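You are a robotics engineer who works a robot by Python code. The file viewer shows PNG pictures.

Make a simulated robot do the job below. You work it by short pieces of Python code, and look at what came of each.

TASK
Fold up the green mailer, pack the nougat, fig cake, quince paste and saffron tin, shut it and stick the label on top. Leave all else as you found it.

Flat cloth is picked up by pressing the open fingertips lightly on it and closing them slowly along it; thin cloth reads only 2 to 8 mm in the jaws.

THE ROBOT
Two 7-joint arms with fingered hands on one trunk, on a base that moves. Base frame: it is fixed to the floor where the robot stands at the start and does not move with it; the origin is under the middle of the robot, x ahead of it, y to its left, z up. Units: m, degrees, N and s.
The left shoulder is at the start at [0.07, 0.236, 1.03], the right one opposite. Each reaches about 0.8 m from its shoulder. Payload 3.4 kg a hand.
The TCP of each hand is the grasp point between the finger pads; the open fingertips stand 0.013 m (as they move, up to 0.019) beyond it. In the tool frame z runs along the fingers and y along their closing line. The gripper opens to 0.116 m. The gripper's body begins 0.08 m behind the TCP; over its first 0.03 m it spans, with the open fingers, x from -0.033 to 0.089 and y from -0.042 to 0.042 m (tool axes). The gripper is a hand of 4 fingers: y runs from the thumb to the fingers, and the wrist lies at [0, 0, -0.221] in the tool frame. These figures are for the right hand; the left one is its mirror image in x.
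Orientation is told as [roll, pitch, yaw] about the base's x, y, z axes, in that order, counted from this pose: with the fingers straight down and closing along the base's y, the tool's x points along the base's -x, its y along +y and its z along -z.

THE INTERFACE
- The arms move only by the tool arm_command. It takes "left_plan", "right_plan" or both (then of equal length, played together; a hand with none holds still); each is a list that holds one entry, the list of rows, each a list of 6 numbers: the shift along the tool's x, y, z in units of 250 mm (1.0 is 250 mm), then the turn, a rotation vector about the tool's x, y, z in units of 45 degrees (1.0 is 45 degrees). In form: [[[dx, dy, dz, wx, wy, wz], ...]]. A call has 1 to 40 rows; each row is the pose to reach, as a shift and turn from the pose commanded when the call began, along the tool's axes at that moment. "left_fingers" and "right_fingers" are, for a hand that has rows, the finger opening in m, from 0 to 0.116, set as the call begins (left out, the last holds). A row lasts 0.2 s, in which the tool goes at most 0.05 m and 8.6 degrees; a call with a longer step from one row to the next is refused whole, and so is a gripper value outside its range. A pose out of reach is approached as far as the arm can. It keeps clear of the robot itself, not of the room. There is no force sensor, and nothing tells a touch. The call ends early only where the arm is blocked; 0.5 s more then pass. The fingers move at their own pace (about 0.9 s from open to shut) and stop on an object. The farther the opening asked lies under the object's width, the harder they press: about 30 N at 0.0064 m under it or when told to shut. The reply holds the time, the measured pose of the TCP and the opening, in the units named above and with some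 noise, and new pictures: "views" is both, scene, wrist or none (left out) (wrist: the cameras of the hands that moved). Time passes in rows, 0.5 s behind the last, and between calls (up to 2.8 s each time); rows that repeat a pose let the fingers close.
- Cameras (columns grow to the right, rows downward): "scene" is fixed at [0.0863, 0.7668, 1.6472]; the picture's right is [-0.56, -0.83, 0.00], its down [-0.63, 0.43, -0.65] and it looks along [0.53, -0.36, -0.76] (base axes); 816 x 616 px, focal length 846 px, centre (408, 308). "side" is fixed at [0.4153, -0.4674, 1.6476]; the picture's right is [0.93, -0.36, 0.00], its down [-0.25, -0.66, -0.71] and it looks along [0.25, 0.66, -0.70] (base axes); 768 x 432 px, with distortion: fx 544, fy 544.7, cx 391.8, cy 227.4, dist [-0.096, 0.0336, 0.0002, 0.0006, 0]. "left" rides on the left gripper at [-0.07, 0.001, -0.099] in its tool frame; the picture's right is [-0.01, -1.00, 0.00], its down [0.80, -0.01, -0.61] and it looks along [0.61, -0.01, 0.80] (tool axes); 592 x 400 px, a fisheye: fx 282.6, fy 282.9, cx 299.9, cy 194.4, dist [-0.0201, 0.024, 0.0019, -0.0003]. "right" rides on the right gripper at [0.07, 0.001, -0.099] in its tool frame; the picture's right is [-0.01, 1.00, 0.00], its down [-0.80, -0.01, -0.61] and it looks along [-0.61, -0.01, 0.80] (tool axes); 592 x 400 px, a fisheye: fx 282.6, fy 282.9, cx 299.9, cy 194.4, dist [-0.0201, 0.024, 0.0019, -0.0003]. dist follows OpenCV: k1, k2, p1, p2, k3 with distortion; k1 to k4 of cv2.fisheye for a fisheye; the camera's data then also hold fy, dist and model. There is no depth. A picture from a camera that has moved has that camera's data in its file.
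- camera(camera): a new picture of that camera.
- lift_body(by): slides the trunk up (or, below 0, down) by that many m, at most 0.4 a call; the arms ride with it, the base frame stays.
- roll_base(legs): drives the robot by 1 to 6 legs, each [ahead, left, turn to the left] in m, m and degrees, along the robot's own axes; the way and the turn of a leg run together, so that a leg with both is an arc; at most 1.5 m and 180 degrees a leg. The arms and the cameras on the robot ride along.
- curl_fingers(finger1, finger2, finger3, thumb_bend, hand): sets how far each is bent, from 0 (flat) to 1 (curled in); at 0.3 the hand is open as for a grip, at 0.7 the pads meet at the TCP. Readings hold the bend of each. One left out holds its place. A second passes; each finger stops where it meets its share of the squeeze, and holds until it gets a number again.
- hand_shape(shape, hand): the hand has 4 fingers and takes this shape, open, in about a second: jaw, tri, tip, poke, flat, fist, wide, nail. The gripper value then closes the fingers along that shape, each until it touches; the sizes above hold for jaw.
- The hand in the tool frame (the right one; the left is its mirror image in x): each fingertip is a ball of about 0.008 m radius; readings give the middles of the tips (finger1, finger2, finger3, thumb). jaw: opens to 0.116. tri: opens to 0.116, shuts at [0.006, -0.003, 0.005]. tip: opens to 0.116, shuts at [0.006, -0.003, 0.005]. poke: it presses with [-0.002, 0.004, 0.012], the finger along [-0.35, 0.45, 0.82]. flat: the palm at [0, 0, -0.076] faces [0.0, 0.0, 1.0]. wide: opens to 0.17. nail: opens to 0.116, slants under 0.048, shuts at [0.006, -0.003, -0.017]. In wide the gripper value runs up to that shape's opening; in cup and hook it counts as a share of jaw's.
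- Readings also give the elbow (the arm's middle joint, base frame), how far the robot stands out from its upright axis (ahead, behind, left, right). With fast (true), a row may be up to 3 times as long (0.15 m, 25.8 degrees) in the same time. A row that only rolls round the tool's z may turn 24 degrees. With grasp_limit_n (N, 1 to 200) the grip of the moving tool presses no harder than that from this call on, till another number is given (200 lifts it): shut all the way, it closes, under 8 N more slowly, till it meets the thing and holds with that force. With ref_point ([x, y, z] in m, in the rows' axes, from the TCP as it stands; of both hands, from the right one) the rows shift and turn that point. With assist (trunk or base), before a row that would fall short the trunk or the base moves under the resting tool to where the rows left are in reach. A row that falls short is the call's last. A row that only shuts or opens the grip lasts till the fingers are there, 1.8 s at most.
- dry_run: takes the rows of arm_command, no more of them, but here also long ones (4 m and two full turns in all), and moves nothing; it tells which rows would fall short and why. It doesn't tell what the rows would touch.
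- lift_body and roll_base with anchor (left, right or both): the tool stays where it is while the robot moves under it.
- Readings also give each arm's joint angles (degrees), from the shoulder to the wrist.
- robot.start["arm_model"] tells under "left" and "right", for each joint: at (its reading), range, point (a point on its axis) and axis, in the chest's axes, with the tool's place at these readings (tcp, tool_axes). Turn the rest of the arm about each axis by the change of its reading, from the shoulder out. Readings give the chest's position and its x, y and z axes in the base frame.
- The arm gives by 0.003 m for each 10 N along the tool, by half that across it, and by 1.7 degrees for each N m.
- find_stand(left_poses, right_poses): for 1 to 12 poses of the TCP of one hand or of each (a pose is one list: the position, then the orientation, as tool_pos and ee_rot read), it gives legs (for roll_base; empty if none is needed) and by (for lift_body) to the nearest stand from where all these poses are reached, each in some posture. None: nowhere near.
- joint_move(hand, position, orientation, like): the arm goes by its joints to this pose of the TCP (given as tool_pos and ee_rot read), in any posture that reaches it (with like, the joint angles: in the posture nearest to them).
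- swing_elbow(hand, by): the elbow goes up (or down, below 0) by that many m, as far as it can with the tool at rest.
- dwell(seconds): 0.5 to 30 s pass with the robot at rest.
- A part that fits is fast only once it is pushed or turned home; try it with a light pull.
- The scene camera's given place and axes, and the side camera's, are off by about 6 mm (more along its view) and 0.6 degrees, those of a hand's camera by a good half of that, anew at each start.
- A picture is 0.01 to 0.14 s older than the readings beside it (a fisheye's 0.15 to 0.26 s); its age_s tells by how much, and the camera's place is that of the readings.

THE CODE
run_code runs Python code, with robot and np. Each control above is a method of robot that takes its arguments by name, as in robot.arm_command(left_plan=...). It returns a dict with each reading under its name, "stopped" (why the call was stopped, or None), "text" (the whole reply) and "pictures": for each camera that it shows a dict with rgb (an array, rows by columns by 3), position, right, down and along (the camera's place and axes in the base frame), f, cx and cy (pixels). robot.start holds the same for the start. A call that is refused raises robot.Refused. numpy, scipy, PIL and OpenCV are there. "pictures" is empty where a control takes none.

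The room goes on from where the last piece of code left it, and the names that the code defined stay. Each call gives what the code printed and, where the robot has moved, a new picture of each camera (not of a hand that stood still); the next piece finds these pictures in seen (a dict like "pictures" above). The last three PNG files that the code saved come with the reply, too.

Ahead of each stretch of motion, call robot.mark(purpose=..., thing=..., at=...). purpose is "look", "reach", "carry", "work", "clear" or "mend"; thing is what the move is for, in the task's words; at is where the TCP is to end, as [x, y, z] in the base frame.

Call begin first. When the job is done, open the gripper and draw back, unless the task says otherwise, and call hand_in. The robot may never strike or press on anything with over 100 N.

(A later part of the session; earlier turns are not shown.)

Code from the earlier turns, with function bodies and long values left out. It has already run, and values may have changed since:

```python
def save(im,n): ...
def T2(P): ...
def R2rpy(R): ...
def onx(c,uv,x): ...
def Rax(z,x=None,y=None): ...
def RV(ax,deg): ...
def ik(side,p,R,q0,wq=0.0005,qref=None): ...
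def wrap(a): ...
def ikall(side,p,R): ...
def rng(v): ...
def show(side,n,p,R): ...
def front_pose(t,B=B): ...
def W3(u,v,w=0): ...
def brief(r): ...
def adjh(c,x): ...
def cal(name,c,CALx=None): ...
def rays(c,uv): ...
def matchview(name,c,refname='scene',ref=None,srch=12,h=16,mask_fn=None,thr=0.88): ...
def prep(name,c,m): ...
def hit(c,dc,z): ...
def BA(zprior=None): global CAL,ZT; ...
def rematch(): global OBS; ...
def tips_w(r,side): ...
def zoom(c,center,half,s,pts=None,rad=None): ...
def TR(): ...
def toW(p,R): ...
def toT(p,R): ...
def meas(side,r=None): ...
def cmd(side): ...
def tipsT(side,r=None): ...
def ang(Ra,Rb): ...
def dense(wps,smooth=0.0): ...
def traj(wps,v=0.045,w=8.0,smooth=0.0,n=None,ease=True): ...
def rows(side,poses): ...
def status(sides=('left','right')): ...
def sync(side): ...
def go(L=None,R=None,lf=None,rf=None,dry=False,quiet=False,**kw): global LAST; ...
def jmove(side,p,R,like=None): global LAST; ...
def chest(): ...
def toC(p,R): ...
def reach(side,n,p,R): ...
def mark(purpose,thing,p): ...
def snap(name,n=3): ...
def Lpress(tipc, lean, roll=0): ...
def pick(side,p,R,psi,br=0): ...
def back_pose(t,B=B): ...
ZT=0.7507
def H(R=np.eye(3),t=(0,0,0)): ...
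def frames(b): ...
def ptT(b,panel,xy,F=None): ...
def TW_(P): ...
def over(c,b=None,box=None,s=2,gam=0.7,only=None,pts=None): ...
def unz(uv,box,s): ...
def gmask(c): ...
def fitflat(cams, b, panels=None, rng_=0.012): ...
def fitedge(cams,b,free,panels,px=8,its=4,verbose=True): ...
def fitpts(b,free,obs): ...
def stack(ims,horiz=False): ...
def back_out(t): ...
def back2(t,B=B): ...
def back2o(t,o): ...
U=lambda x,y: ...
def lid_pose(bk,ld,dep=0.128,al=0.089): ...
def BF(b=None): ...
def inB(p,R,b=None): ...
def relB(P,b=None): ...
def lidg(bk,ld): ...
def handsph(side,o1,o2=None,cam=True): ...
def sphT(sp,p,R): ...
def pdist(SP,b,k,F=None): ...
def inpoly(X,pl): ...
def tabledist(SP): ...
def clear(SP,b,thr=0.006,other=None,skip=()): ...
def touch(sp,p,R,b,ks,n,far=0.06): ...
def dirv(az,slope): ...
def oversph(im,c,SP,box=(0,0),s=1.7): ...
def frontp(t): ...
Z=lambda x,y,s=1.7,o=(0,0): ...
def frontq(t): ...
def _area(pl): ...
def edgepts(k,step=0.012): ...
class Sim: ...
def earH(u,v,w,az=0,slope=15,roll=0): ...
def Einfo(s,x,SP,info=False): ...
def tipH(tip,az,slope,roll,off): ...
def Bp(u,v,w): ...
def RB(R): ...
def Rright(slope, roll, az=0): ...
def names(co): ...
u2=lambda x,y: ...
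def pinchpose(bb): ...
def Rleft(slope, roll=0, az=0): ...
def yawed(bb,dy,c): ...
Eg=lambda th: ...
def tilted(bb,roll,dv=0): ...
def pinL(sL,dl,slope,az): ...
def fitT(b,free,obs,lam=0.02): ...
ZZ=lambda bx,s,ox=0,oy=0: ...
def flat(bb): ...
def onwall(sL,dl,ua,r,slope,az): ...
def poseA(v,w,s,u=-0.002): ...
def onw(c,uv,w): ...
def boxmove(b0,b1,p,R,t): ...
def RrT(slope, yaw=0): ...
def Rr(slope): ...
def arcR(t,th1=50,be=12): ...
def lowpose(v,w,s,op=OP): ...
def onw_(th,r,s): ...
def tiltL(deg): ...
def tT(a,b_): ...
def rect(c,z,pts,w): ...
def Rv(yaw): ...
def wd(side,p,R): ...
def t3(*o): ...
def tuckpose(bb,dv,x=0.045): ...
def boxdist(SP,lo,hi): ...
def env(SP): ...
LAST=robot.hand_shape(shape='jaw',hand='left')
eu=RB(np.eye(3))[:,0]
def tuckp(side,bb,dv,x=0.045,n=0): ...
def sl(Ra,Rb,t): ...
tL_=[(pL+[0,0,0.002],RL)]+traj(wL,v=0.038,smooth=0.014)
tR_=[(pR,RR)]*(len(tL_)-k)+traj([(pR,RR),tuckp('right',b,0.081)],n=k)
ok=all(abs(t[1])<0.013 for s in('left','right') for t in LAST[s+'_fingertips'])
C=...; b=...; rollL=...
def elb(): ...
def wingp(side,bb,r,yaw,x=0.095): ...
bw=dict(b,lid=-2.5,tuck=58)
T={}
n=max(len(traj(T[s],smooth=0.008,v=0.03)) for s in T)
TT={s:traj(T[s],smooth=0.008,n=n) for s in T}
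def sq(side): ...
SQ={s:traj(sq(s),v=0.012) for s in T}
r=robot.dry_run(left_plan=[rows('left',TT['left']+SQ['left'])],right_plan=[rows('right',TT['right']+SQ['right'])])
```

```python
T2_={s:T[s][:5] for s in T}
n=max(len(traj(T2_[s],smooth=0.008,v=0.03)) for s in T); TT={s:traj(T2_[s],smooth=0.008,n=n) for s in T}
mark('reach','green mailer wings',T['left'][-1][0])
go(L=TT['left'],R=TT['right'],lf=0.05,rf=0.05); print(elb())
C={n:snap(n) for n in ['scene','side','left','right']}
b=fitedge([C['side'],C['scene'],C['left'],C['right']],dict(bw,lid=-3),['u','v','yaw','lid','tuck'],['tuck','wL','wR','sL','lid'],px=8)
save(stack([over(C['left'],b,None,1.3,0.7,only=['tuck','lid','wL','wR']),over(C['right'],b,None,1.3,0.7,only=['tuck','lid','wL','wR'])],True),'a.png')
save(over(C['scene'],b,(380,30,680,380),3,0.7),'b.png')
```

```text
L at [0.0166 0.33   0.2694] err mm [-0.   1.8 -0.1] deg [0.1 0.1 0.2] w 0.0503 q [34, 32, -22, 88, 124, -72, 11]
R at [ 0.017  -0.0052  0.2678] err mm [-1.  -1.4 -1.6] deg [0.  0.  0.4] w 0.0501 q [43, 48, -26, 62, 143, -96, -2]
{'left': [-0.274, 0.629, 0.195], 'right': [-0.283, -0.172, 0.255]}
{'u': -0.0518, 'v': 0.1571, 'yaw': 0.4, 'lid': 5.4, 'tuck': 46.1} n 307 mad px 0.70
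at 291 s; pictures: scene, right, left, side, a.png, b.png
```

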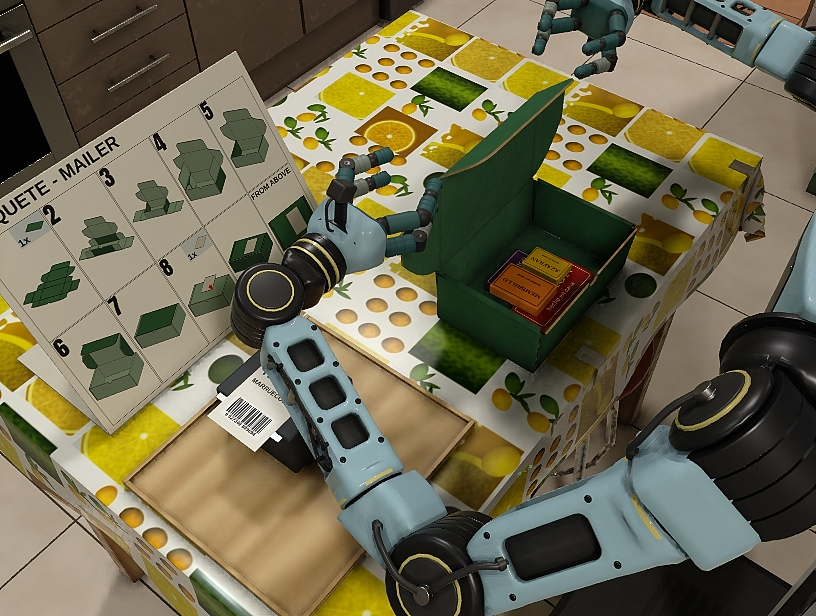

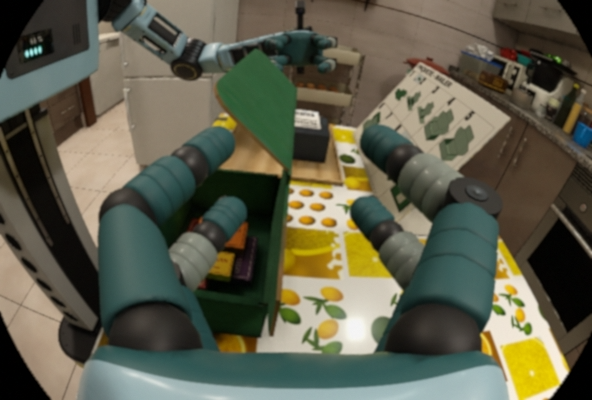

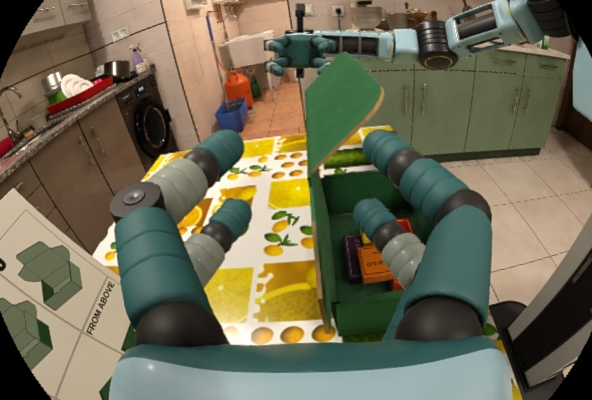

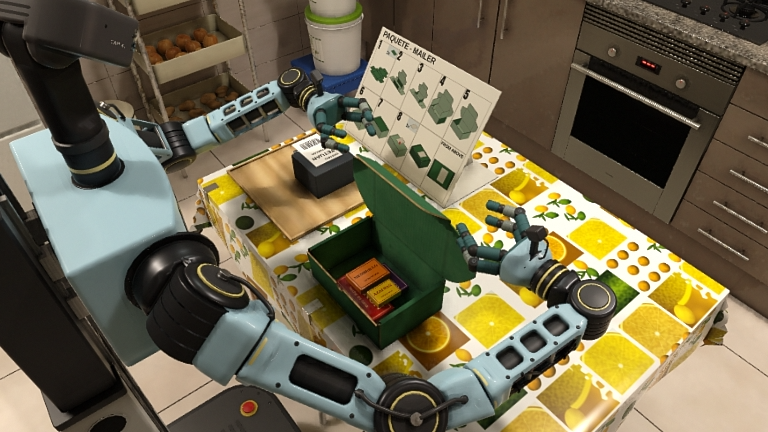

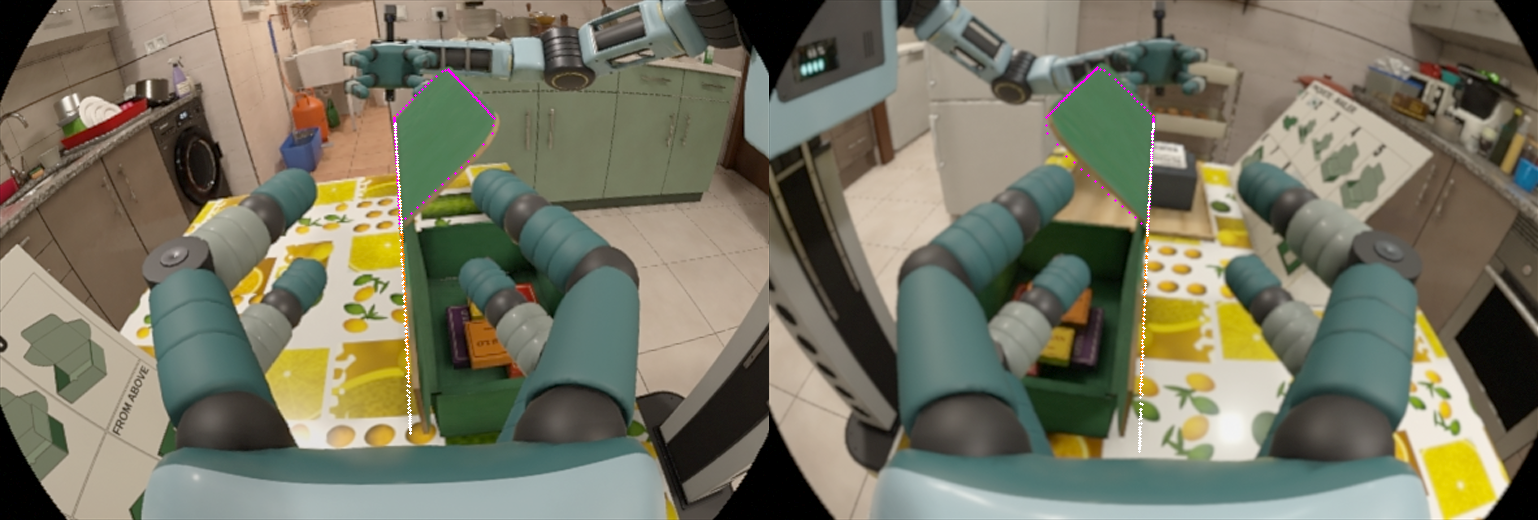

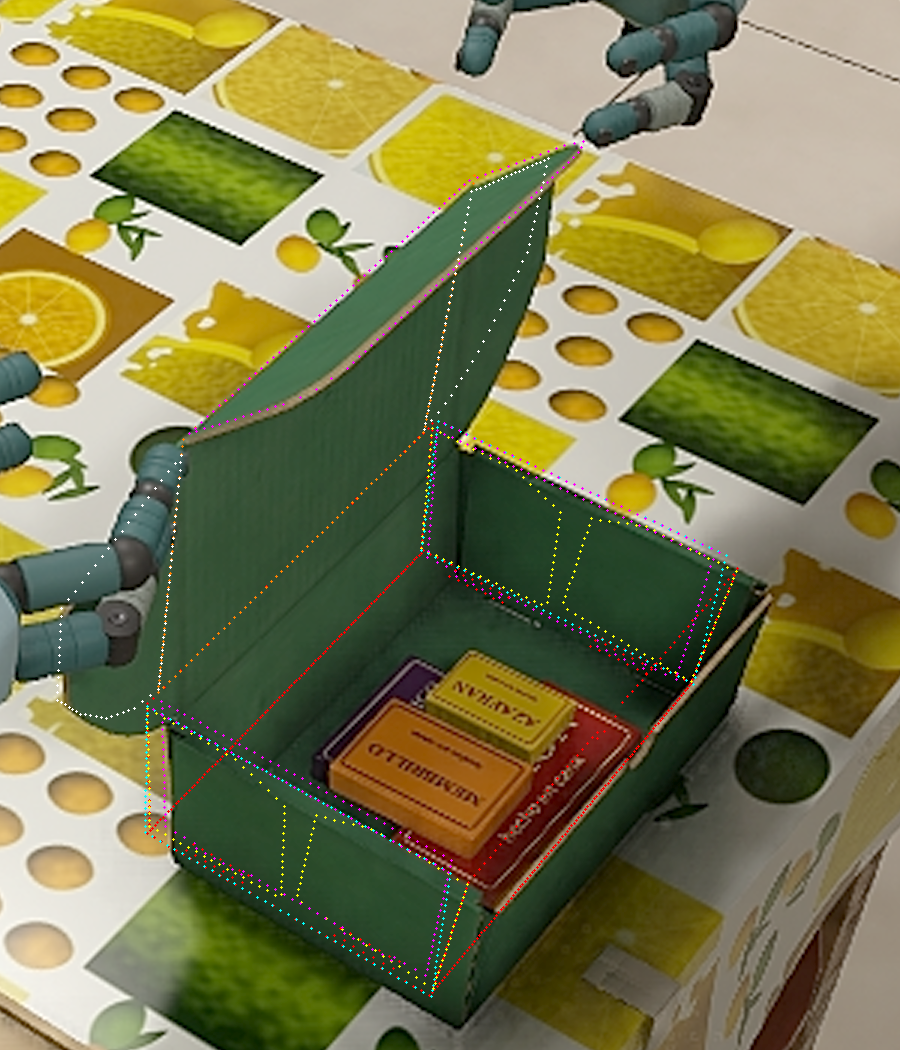

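```python
b=dict(b,u=-0.070,v=0.1619,yaw=0.15,lid=-1,tuck=52)
b=fitedge([C['side'],C['scene'],C['left'],C['right']],b,['lid','tuck'],['tuck','wL','wR','lid'],px=5)
BX=dict(b); eu=RB(np.eye(3))[:,0]; ev=RB(np.eye(3))[:,1]
save(stack([over(C['left'],b,None,1.3,0.7,only=['tuck','lid','wL','wR']),over(C['right'],b,None,1.3,0.7,only=['tuck','lid','wL','wR'])],True),'a.png')
save(over(C['scene'],b,(380,30,680,380),3,0.7),'b.png')
```

```text
{'lid': -1.7, 'tuck': 53.3} n 245 mad px 0.76
at 291 s; pictures: a.png, b.png
```

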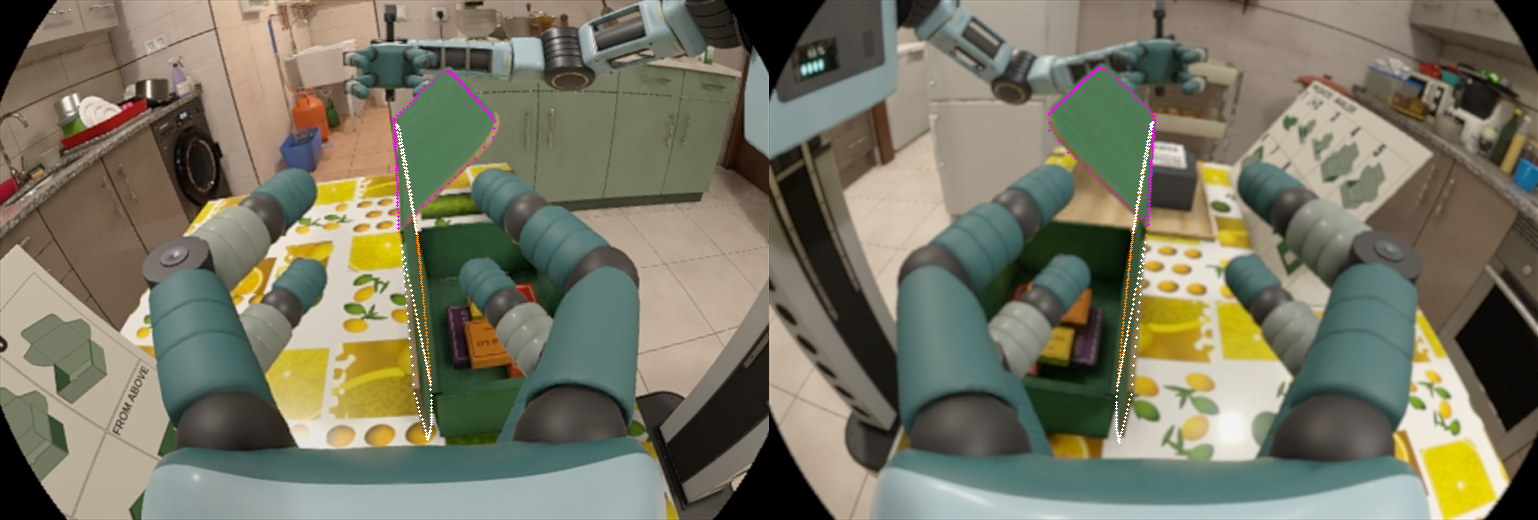

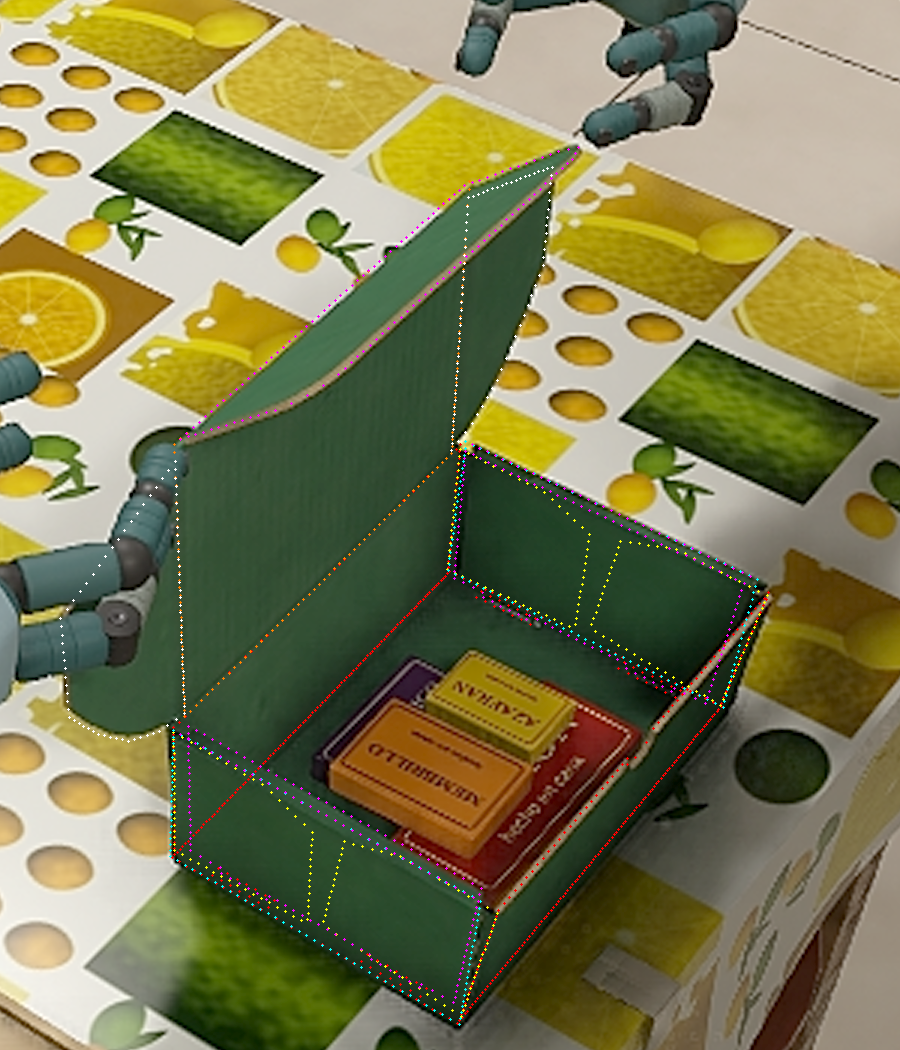

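```python
bw=dict(b,wL=0,wR=0)
D={s:traj([cmd(s),wingp(s,bw,0.055,6,x=0.15),wingp(s,bw,0.055,14)],n=5,smooth=0.006) for s in('left','right')}
go(L=D['left'],R=D['right'],quiet=True)
mark('work','green mailer wings',wingp('left',dict(bw,wL=98),0.055,60)[0])
go(L=[cmd('left')],R=[cmd('right')],lf=0.0,rf=0.0); print(LAST['left_fingertips'],LAST['right_fingertips'],elb())
ok=all(abs(t[1])<0.014 for s in('left','right') for t in LAST[s+'_fingertips'])
C={n:snap(n) for n in ['left','right']}
save(stack([over(C['left'],b,None,1.3,0.7,only=['tuck','lid','wL','wR']),over(C['right'],b,None,1.3,0.7,only=['tuck','lid','wL','wR'])],True),'a.png')
def sq(side): return [wingp(side,dict(bw,wL=a,wR=a),0.055,y) for a,y in[(0,14),(10,24),(22,34),(35,42),(50,48),(65,53),(80,57),(98,62)]]
SQ={s:traj(sq(s),v=0.012,n=11) for s in('left','right')}
r=robot.dry_run(left_plan=[rows('left',SQ['left'])],right_plan=[rows('right',SQ['right'])]); print(ok,r['text'][:60])
```

```text
L at [0.0115 0.3282 0.1805] err mm [-1.6  0.2  0.6] deg [ 0.2 -0.2 -0.2] w 0.0015 q [17, 34, -22, 95, 121, -55, 13]
R at [ 0.0119 -0.0023  0.1791] err mm [-2.1  1.5 -0.8] deg [-0.1 -0.   0.1] w 0.0018 q [21, 51, -19, 73, 143, -79, -1]
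[[-0.0189, 0.0084, 0.0031], [0.0181, 0.0078, 0.0047], [0.0187, -0.0049, 0.0032], [-0.0191, -0.0039, 0.0029]] [[0.0189, 0.0063, 0.0041], [-0.0186, 0.0064, 0.0043], [-0.0189, -0.0059, 0.0041], [0.0193, -0.0061, 0.0031]] {'left': [-0.334, 0.642, 0.169], 'right': [-0.345, -0.183, 0.224]}
True every row is in reach
left fingertips at the last pose, as n
at 295 s; pictures: scene, right, left, side, a.png
```

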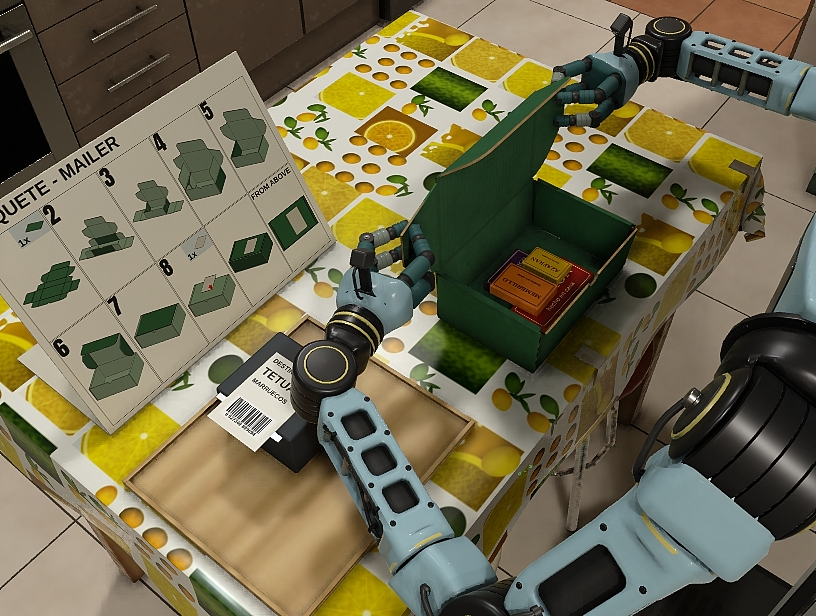

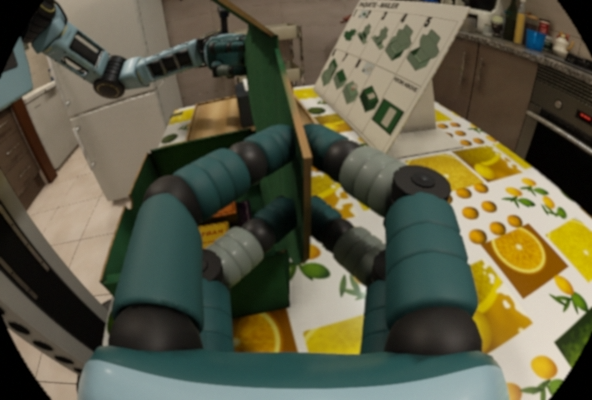

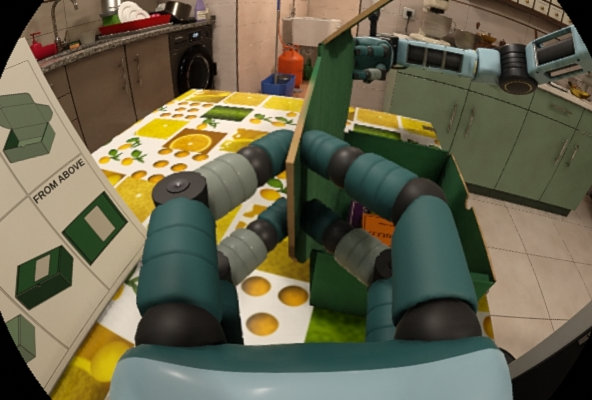

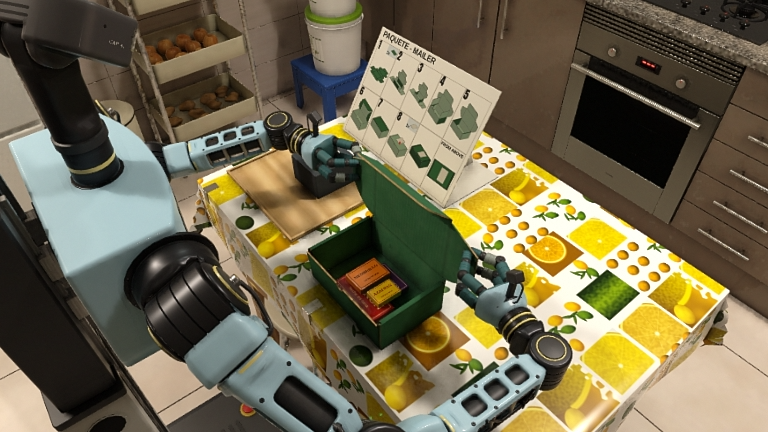

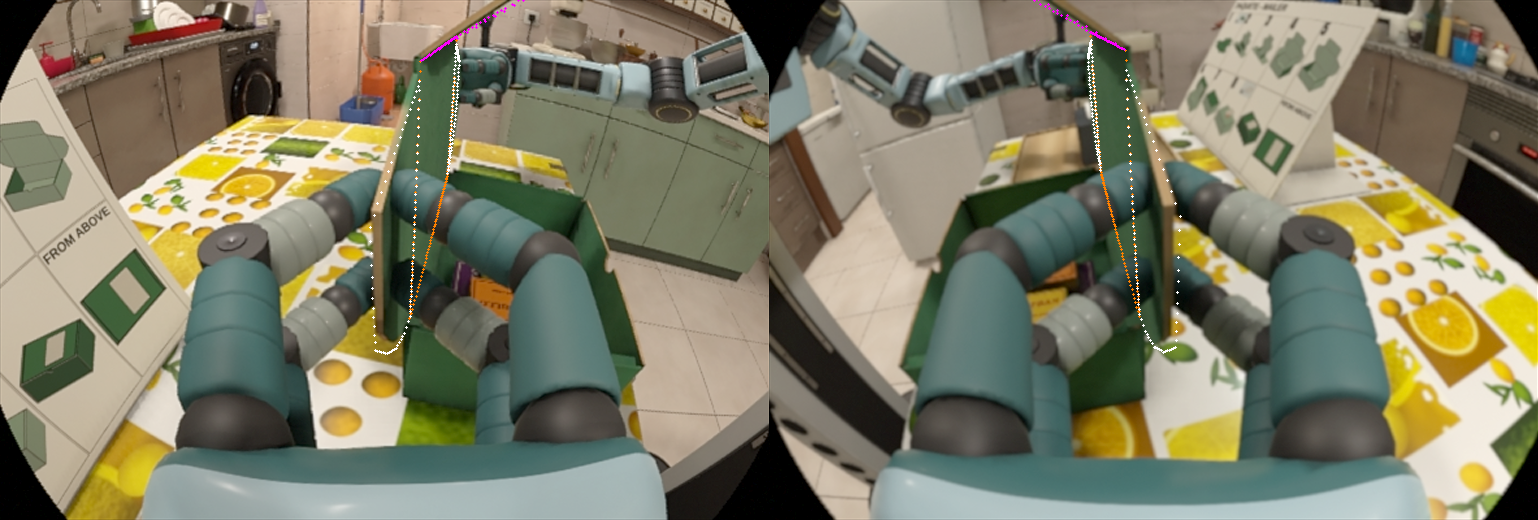

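```python
def sq(side): return [wingp(side,dict(bw,wL=a,wR=a),0.055,y) for a,y in[(0,14),(6,26),(15,35),(30,42),(50,49),(65,53),(80,57),(98,62)]]
SQ={s:traj([cmd(s)]+sq(s)[1:],v=0.012,w=6,n=13) for s in('left','right')}
go(L=SQ['left'],R=SQ['right']); b=dict(bw,wL=98,wR=98); print(LAST['left_fingertips'],LAST['right_fingertips'],elb())
C={n:snap(n) for n in ['scene','side','left','right']}
save(stack([over(C['left'],b,None,1.3,0.7,only=['tuck','lid','wL','wR']),over(C['right'],b,None,1.3,0.7,only=['tuck','lid','wL','wR'])],True),'a.png')
save(over(C['scene'],b,(380,30,680,380),3,0.7),'b.png')
```

```text
L at [-0.0456  0.2686  0.1836] err mm [-2.   5.4  0.4] deg [0.4 0.2 0.8] w 0.0017 q [-26, -5, -25, 131, 11, -24, 65]
R at [-0.0434  0.057   0.1823] err mm [-0.2 -3.7 -0.9] deg [-0.   0.2 -1. ] w 0.0013 q [-35, 56, 1, 135, 125, 8, 10]
[[-0.019, 0.0059, 0.0019], [0.0191, 0.0059, 0.0033], [0.0191, -0.0062, 0.0053], [-0.0185, -0.0065, 0.0036]] [[0.0186, 0.0044, 0.0027], [-0.0191, 0.005, 0.0035], [-0.0184, -0.0076, 0.0041], [0.0188, -0.0072, 0.0042]] {'left': [-0.525, 0.461, 0.128], 'right': [-0.498, -0.201, 0.239]}
at 298 s; pictures: scene, right, left, side, a.png, b.png
```

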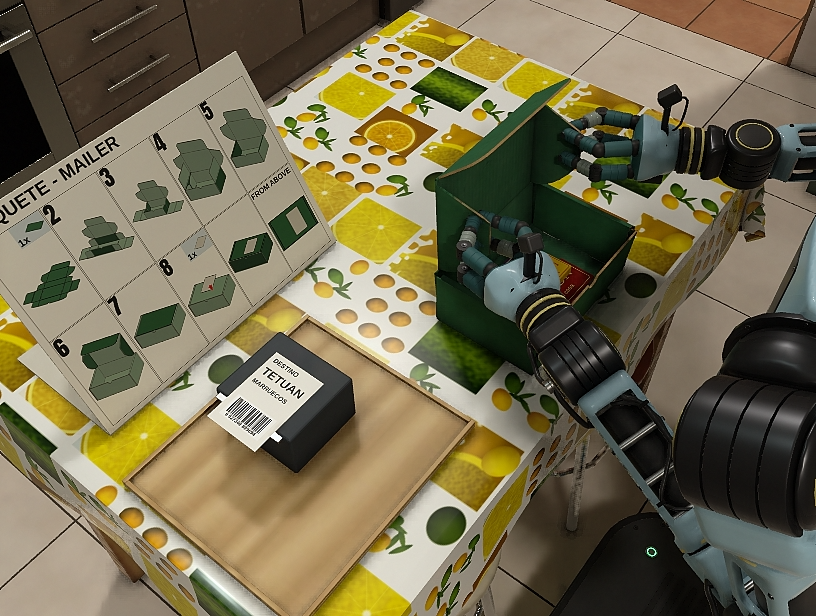

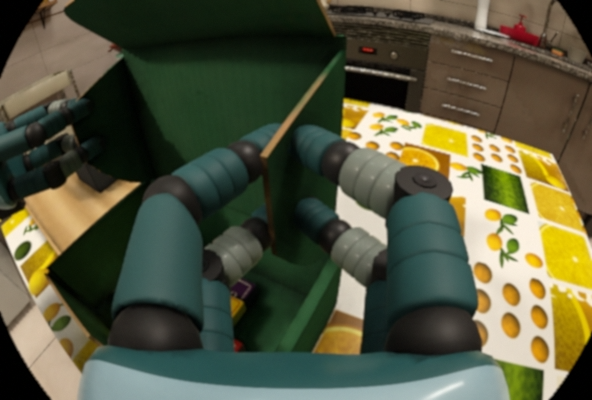

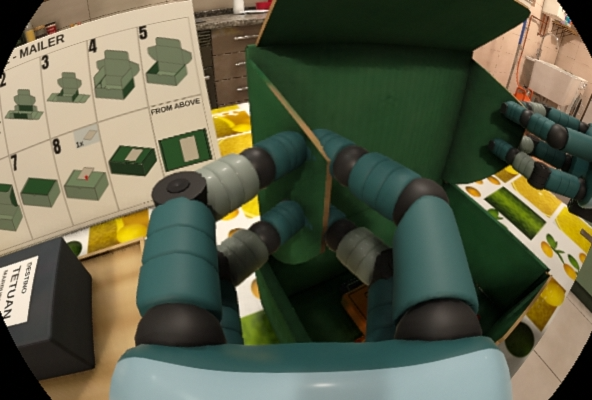

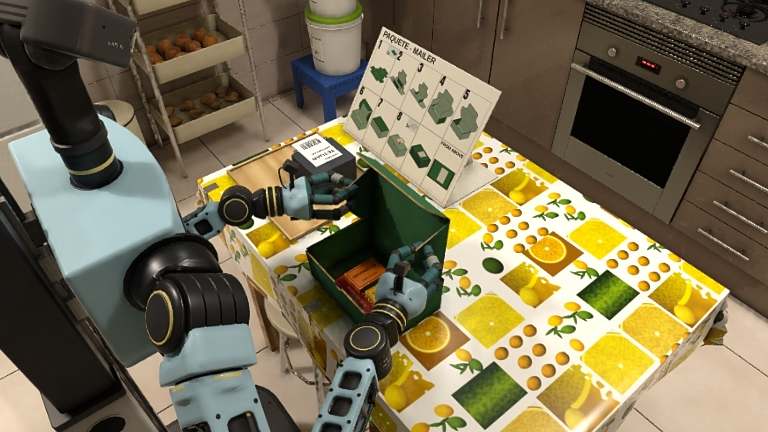

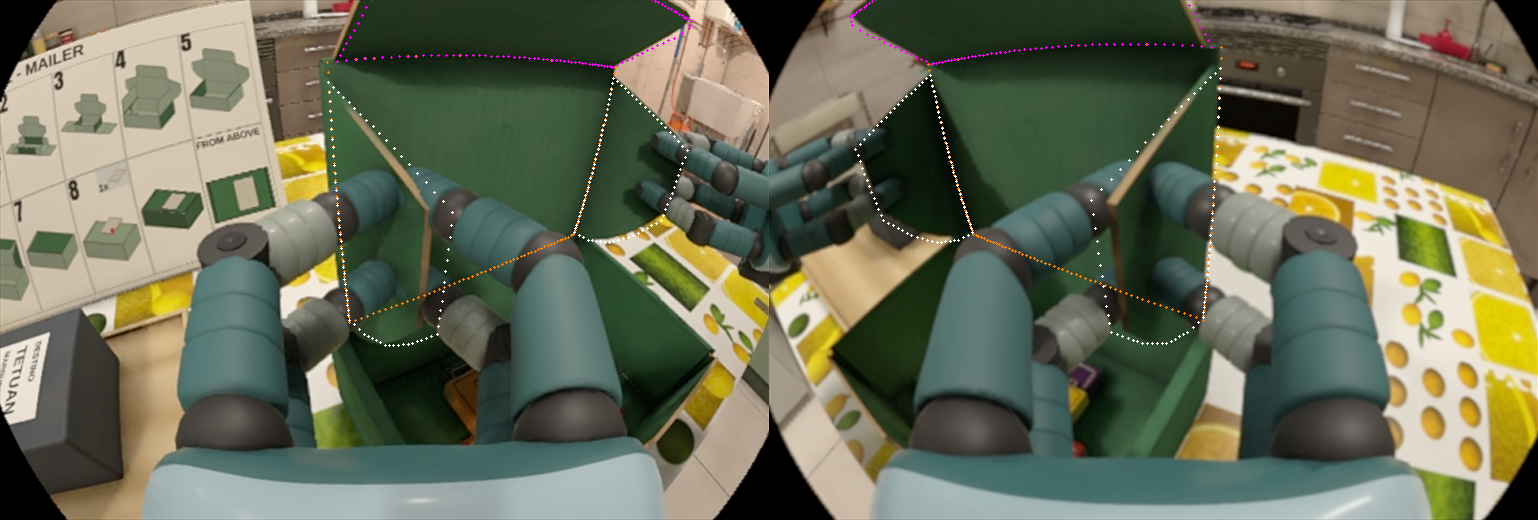

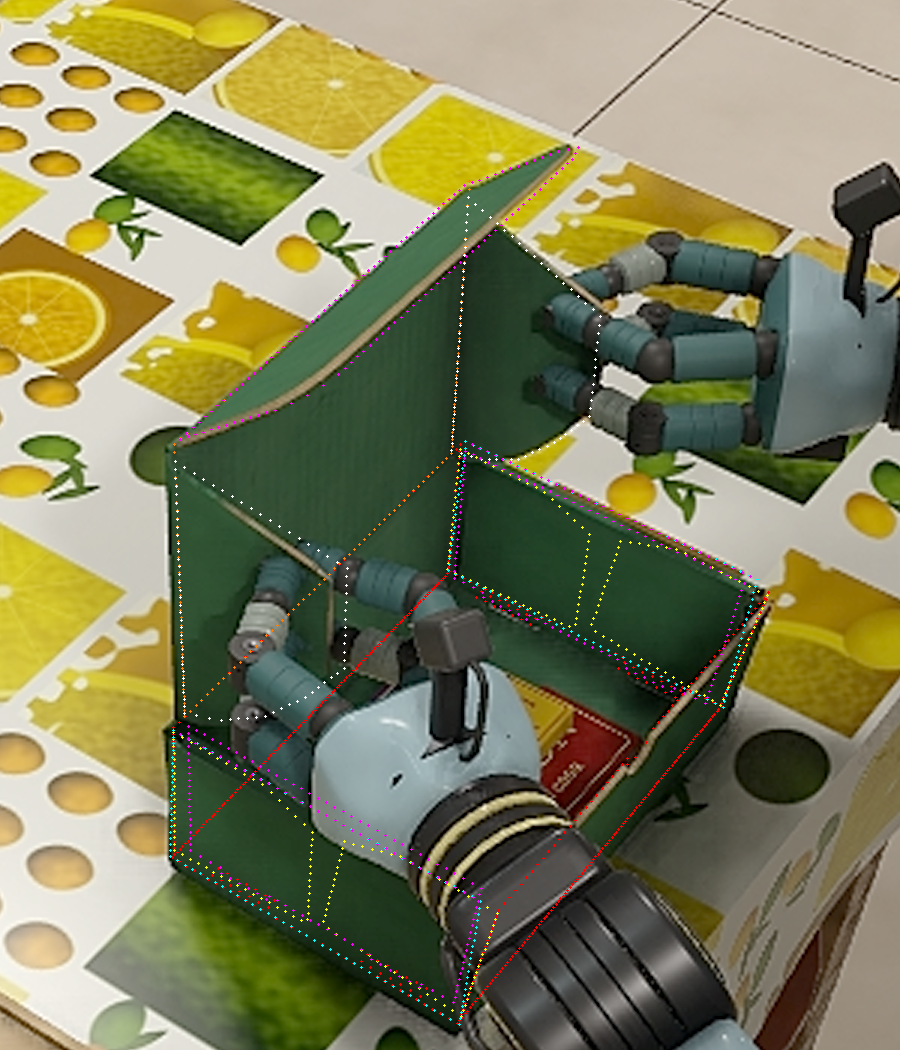

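```python
b=dict(b,v=b['v']+0.003,wL=91,wR=91)
b=fitedge([C['side'],C['scene'],C['left'],C['right']],b,['v','lid','tuck','wL','wR'],['tuck','wL','wR','lid','sL'],px=5)
BX=dict(b); eu=RB(np.eye(3))[:,0]; ev=RB(np.eye(3))[:,1]
OW=0.028; aW=OW/2+0.008
def nearp(side,bb,r,off,yaw,x=0.105,a=aW):
    # near (robot-side) fingertips at distance r along the wing, off outside its mid-plane
    s=1 if side=='left' else -1; F=frames(bb); Fw=F['w'+side[0].upper()]; Fl=F['lid'][:3,:3]
    N=Fw[:3,:3]@np.array([x,s*r,-off])+Fw[:3,3]; t=np.radians(yaw)
    z=-s*Fl[:,1]*np.cos(t)-Fl[:,2]*np.sin(t); near=Fl[:,2]*np.cos(t)-s*Fl[:,1]*np.sin(t)
    return N-a*near-0.0045*z,Rax(z,x=-s*Fl[:,0])
W_=lambda a,**k:dict(b,wL=a,wR=a,**k)
def regrip(s): return [cmd(s),wingp(s,W_(72),0.064,50),wingp(s,W_(52),0.082,34),wingp(s,W_(46),0.102,22),nearp(s,W_(44),0.094,0.012,12,0.1),nearp(s,W_(42),0.07,0.017,3,0.103),nearp(s,W_(42),0.03,0.014,0)]
n=14; RG={s:traj(regrip(s),smooth=0.006,n=n) for s in('left','right')}
print(len(traj(regrip('left'),v=0.03)))
for i in range(n):
    print(i,relB(RG['left'][i][0]).round(3),[clear(sphT(handsph('left',OW),*RG['left'][i]),W_(a),0.006) for a in(38,45,52)],round(wd('right',*RG['right'][i]),3))
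r=robot.dry_run(left_plan=[rows('left',RG['left'])],right_plan=[rows('right',RG['right'])]); print(r['text'][:400])
save(over(C['scene'],b,(380,30,680,380),3,0.7),'b.png')
```

```text
{'v': 0.1658, 'lid': -1.7, 'tuck': 52.2, 'wL': 97.1, 'wR': 91.6} n 157 mad px 0.50
10
0 [0.025 0.104 0.183] [{}, {'wL': (-0.8, 7)}, {'wL': (-9.1, 6)}] 0.281
1 [0.023 0.118 0.183] [{'wL': (0.9, 5)}, {'wL': (-8.2, 5)}, {'wL': (-7.6, 2)}] 0.296
2 [0.021 0.131 0.184] [{'wL': (-4.9, 4)}, {'wL': (-8.6, 2)}, {'wL': (-8.1, 16)}] 0.313
3 [0.02  0.141 0.184] [{'wL': (-7.3, 19)}, {'wL': (-8.8, 16)}, {'wL': (-1.3, 0)}] 0.333
4 [0.019 0.151 0.184] [{'wL': (-8.7, 1)}, {'wL': (-3.4, 0)}, {'wL': (5.2, 0)}] 0.354
5 [0.018 0.16  0.184] [{'wL': (-6.2, 16)}, {'wL': (2.3, 16)}, {}] 0.376
6 [0.015 0.169 0.184] [{'wL': (1.1, 16)}, {}, {}] 0.396
7 [0.011 0.178 0.184] [{}, {}, {}] 0.416
8 [0.022 0.185 0.185] [{}, {}, {}] 0.443
9 [0.042 0.19  0.186] [{}, {}, {}] 0.477
10 [0.057 0.186 0.188] [{'wL': (3.4, 32)}, {}, {}] 0.503
11 [0.071 0.177 0.188] [{'wL': (1.7, 33)}, {}, {}] 0.525
12 [0.089 0.155 0.189] [{'wL': (1.7, 35)}, {}, {}] 0.538
13 [0.098 0.143 0.189] [{'wL': (2.0, 51)}, {}, {}] 0.544
every row is in reach
left fingertips at the last pose, as now bent (base frame): [[0.691, 0.372, 0.958], [0.689, 0.371, 0.92], [0.678, 0.365, 0.921], [0.679, 0.366, 0.959]]
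right fingertips at the last pose, as now bent (base frame): [[0.777, 0.102, 0.958], [0.775, 0.103, 0.92], [0.763, 0.101, 0.921], [0.765, 0.1, 0.959]]
at 298 s; pictures: scene, side, b.png
```

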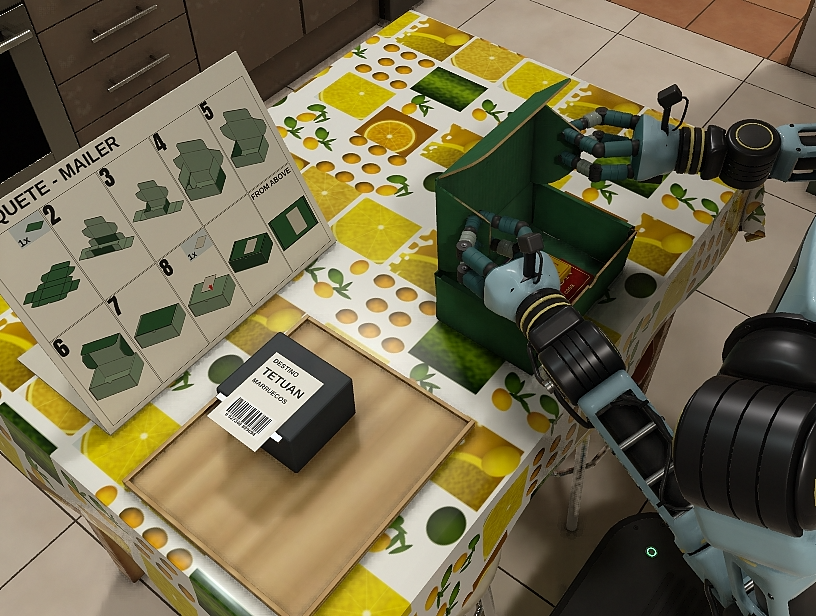

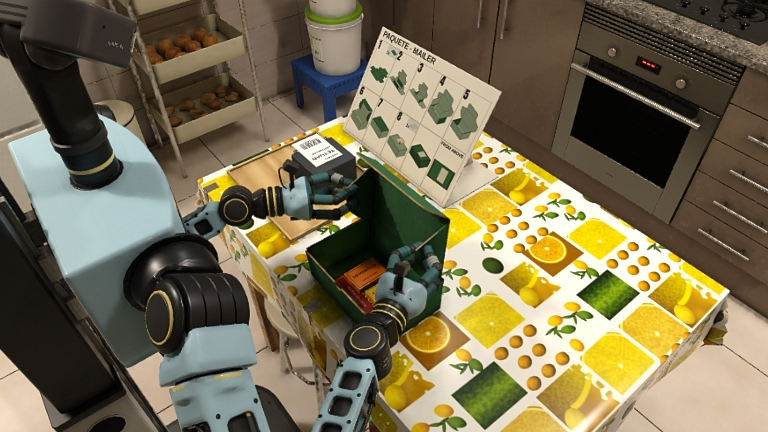

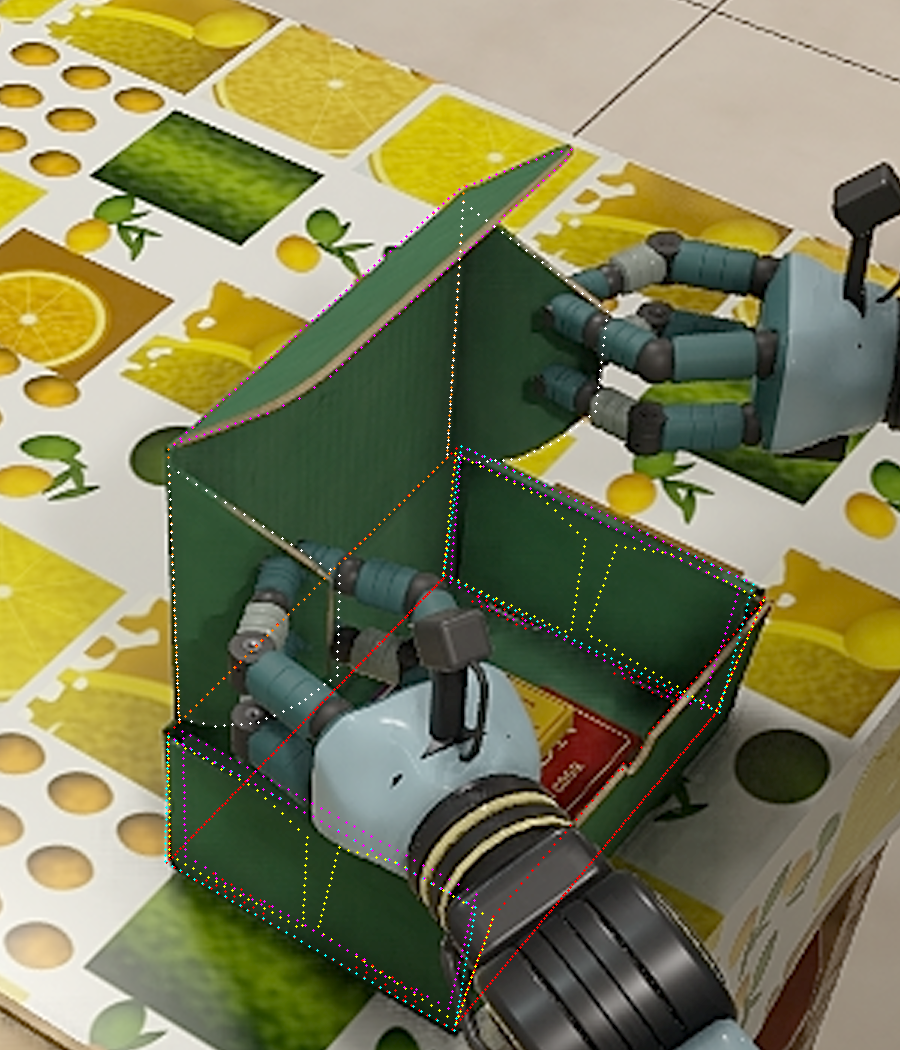

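```python
mark('reach','green mailer wings',RG['left'][-1][0])
go(L=RG['left'],R=RG['right'],lf=OW,rf=OW); print(LAST['left_fingertips'],LAST['right_fingertips'],elb())
C={n:snap(n) for n in ['scene','side','left','right']}
b=W_(45)
save(stack([over(C['left'],b,None,1.3,0.7,only=['tuck','lid','wL','wR']),over(C['right'],b,None,1.3,0.7,only=['tuck','lid','wL','wR'])],True),'a.png')
save(over(C['scene'],b,(380,30,680,380),3,0.7),'b.png'); save(over(C['side'],b,(290,130,520,360),4,0.7),'c.png')
```

```text
L at [0.0257 0.312  0.1908] err mm [-1.5  2.8  1.8] deg [ 0.  -0.  -0.1] w 0.0281 q [74, 45, -101, 77, 9, 58, 155]
R at [0.0271 0.0234 0.1879] err mm [-0.8  0.5 -1.1] deg [-0.2 -0.1  0.2] w 0.0293 q [39, 38, -21, 53, 132, -99, 1]
[[-0.0191, 0.0221, 0.0055], [0.0189, 0.0222, 0.0041], [0.0192, -0.0218, 0.0048], [-0.0193, -0.0217, 0.005]] [[0.0191, 0.0222, 0.0043], [-0.0196, 0.0219, 0.005], [-0.0194, -0.0218, 0.0051], [0.0187, -0.0212, 0.0039]] {'left': [-0.223, 0.671, 0.316], 'right': [-0.272, -0.134, 0.224]}
at 302 s; pictures: scene, right, left, side, a.png, b.png, c.png
```

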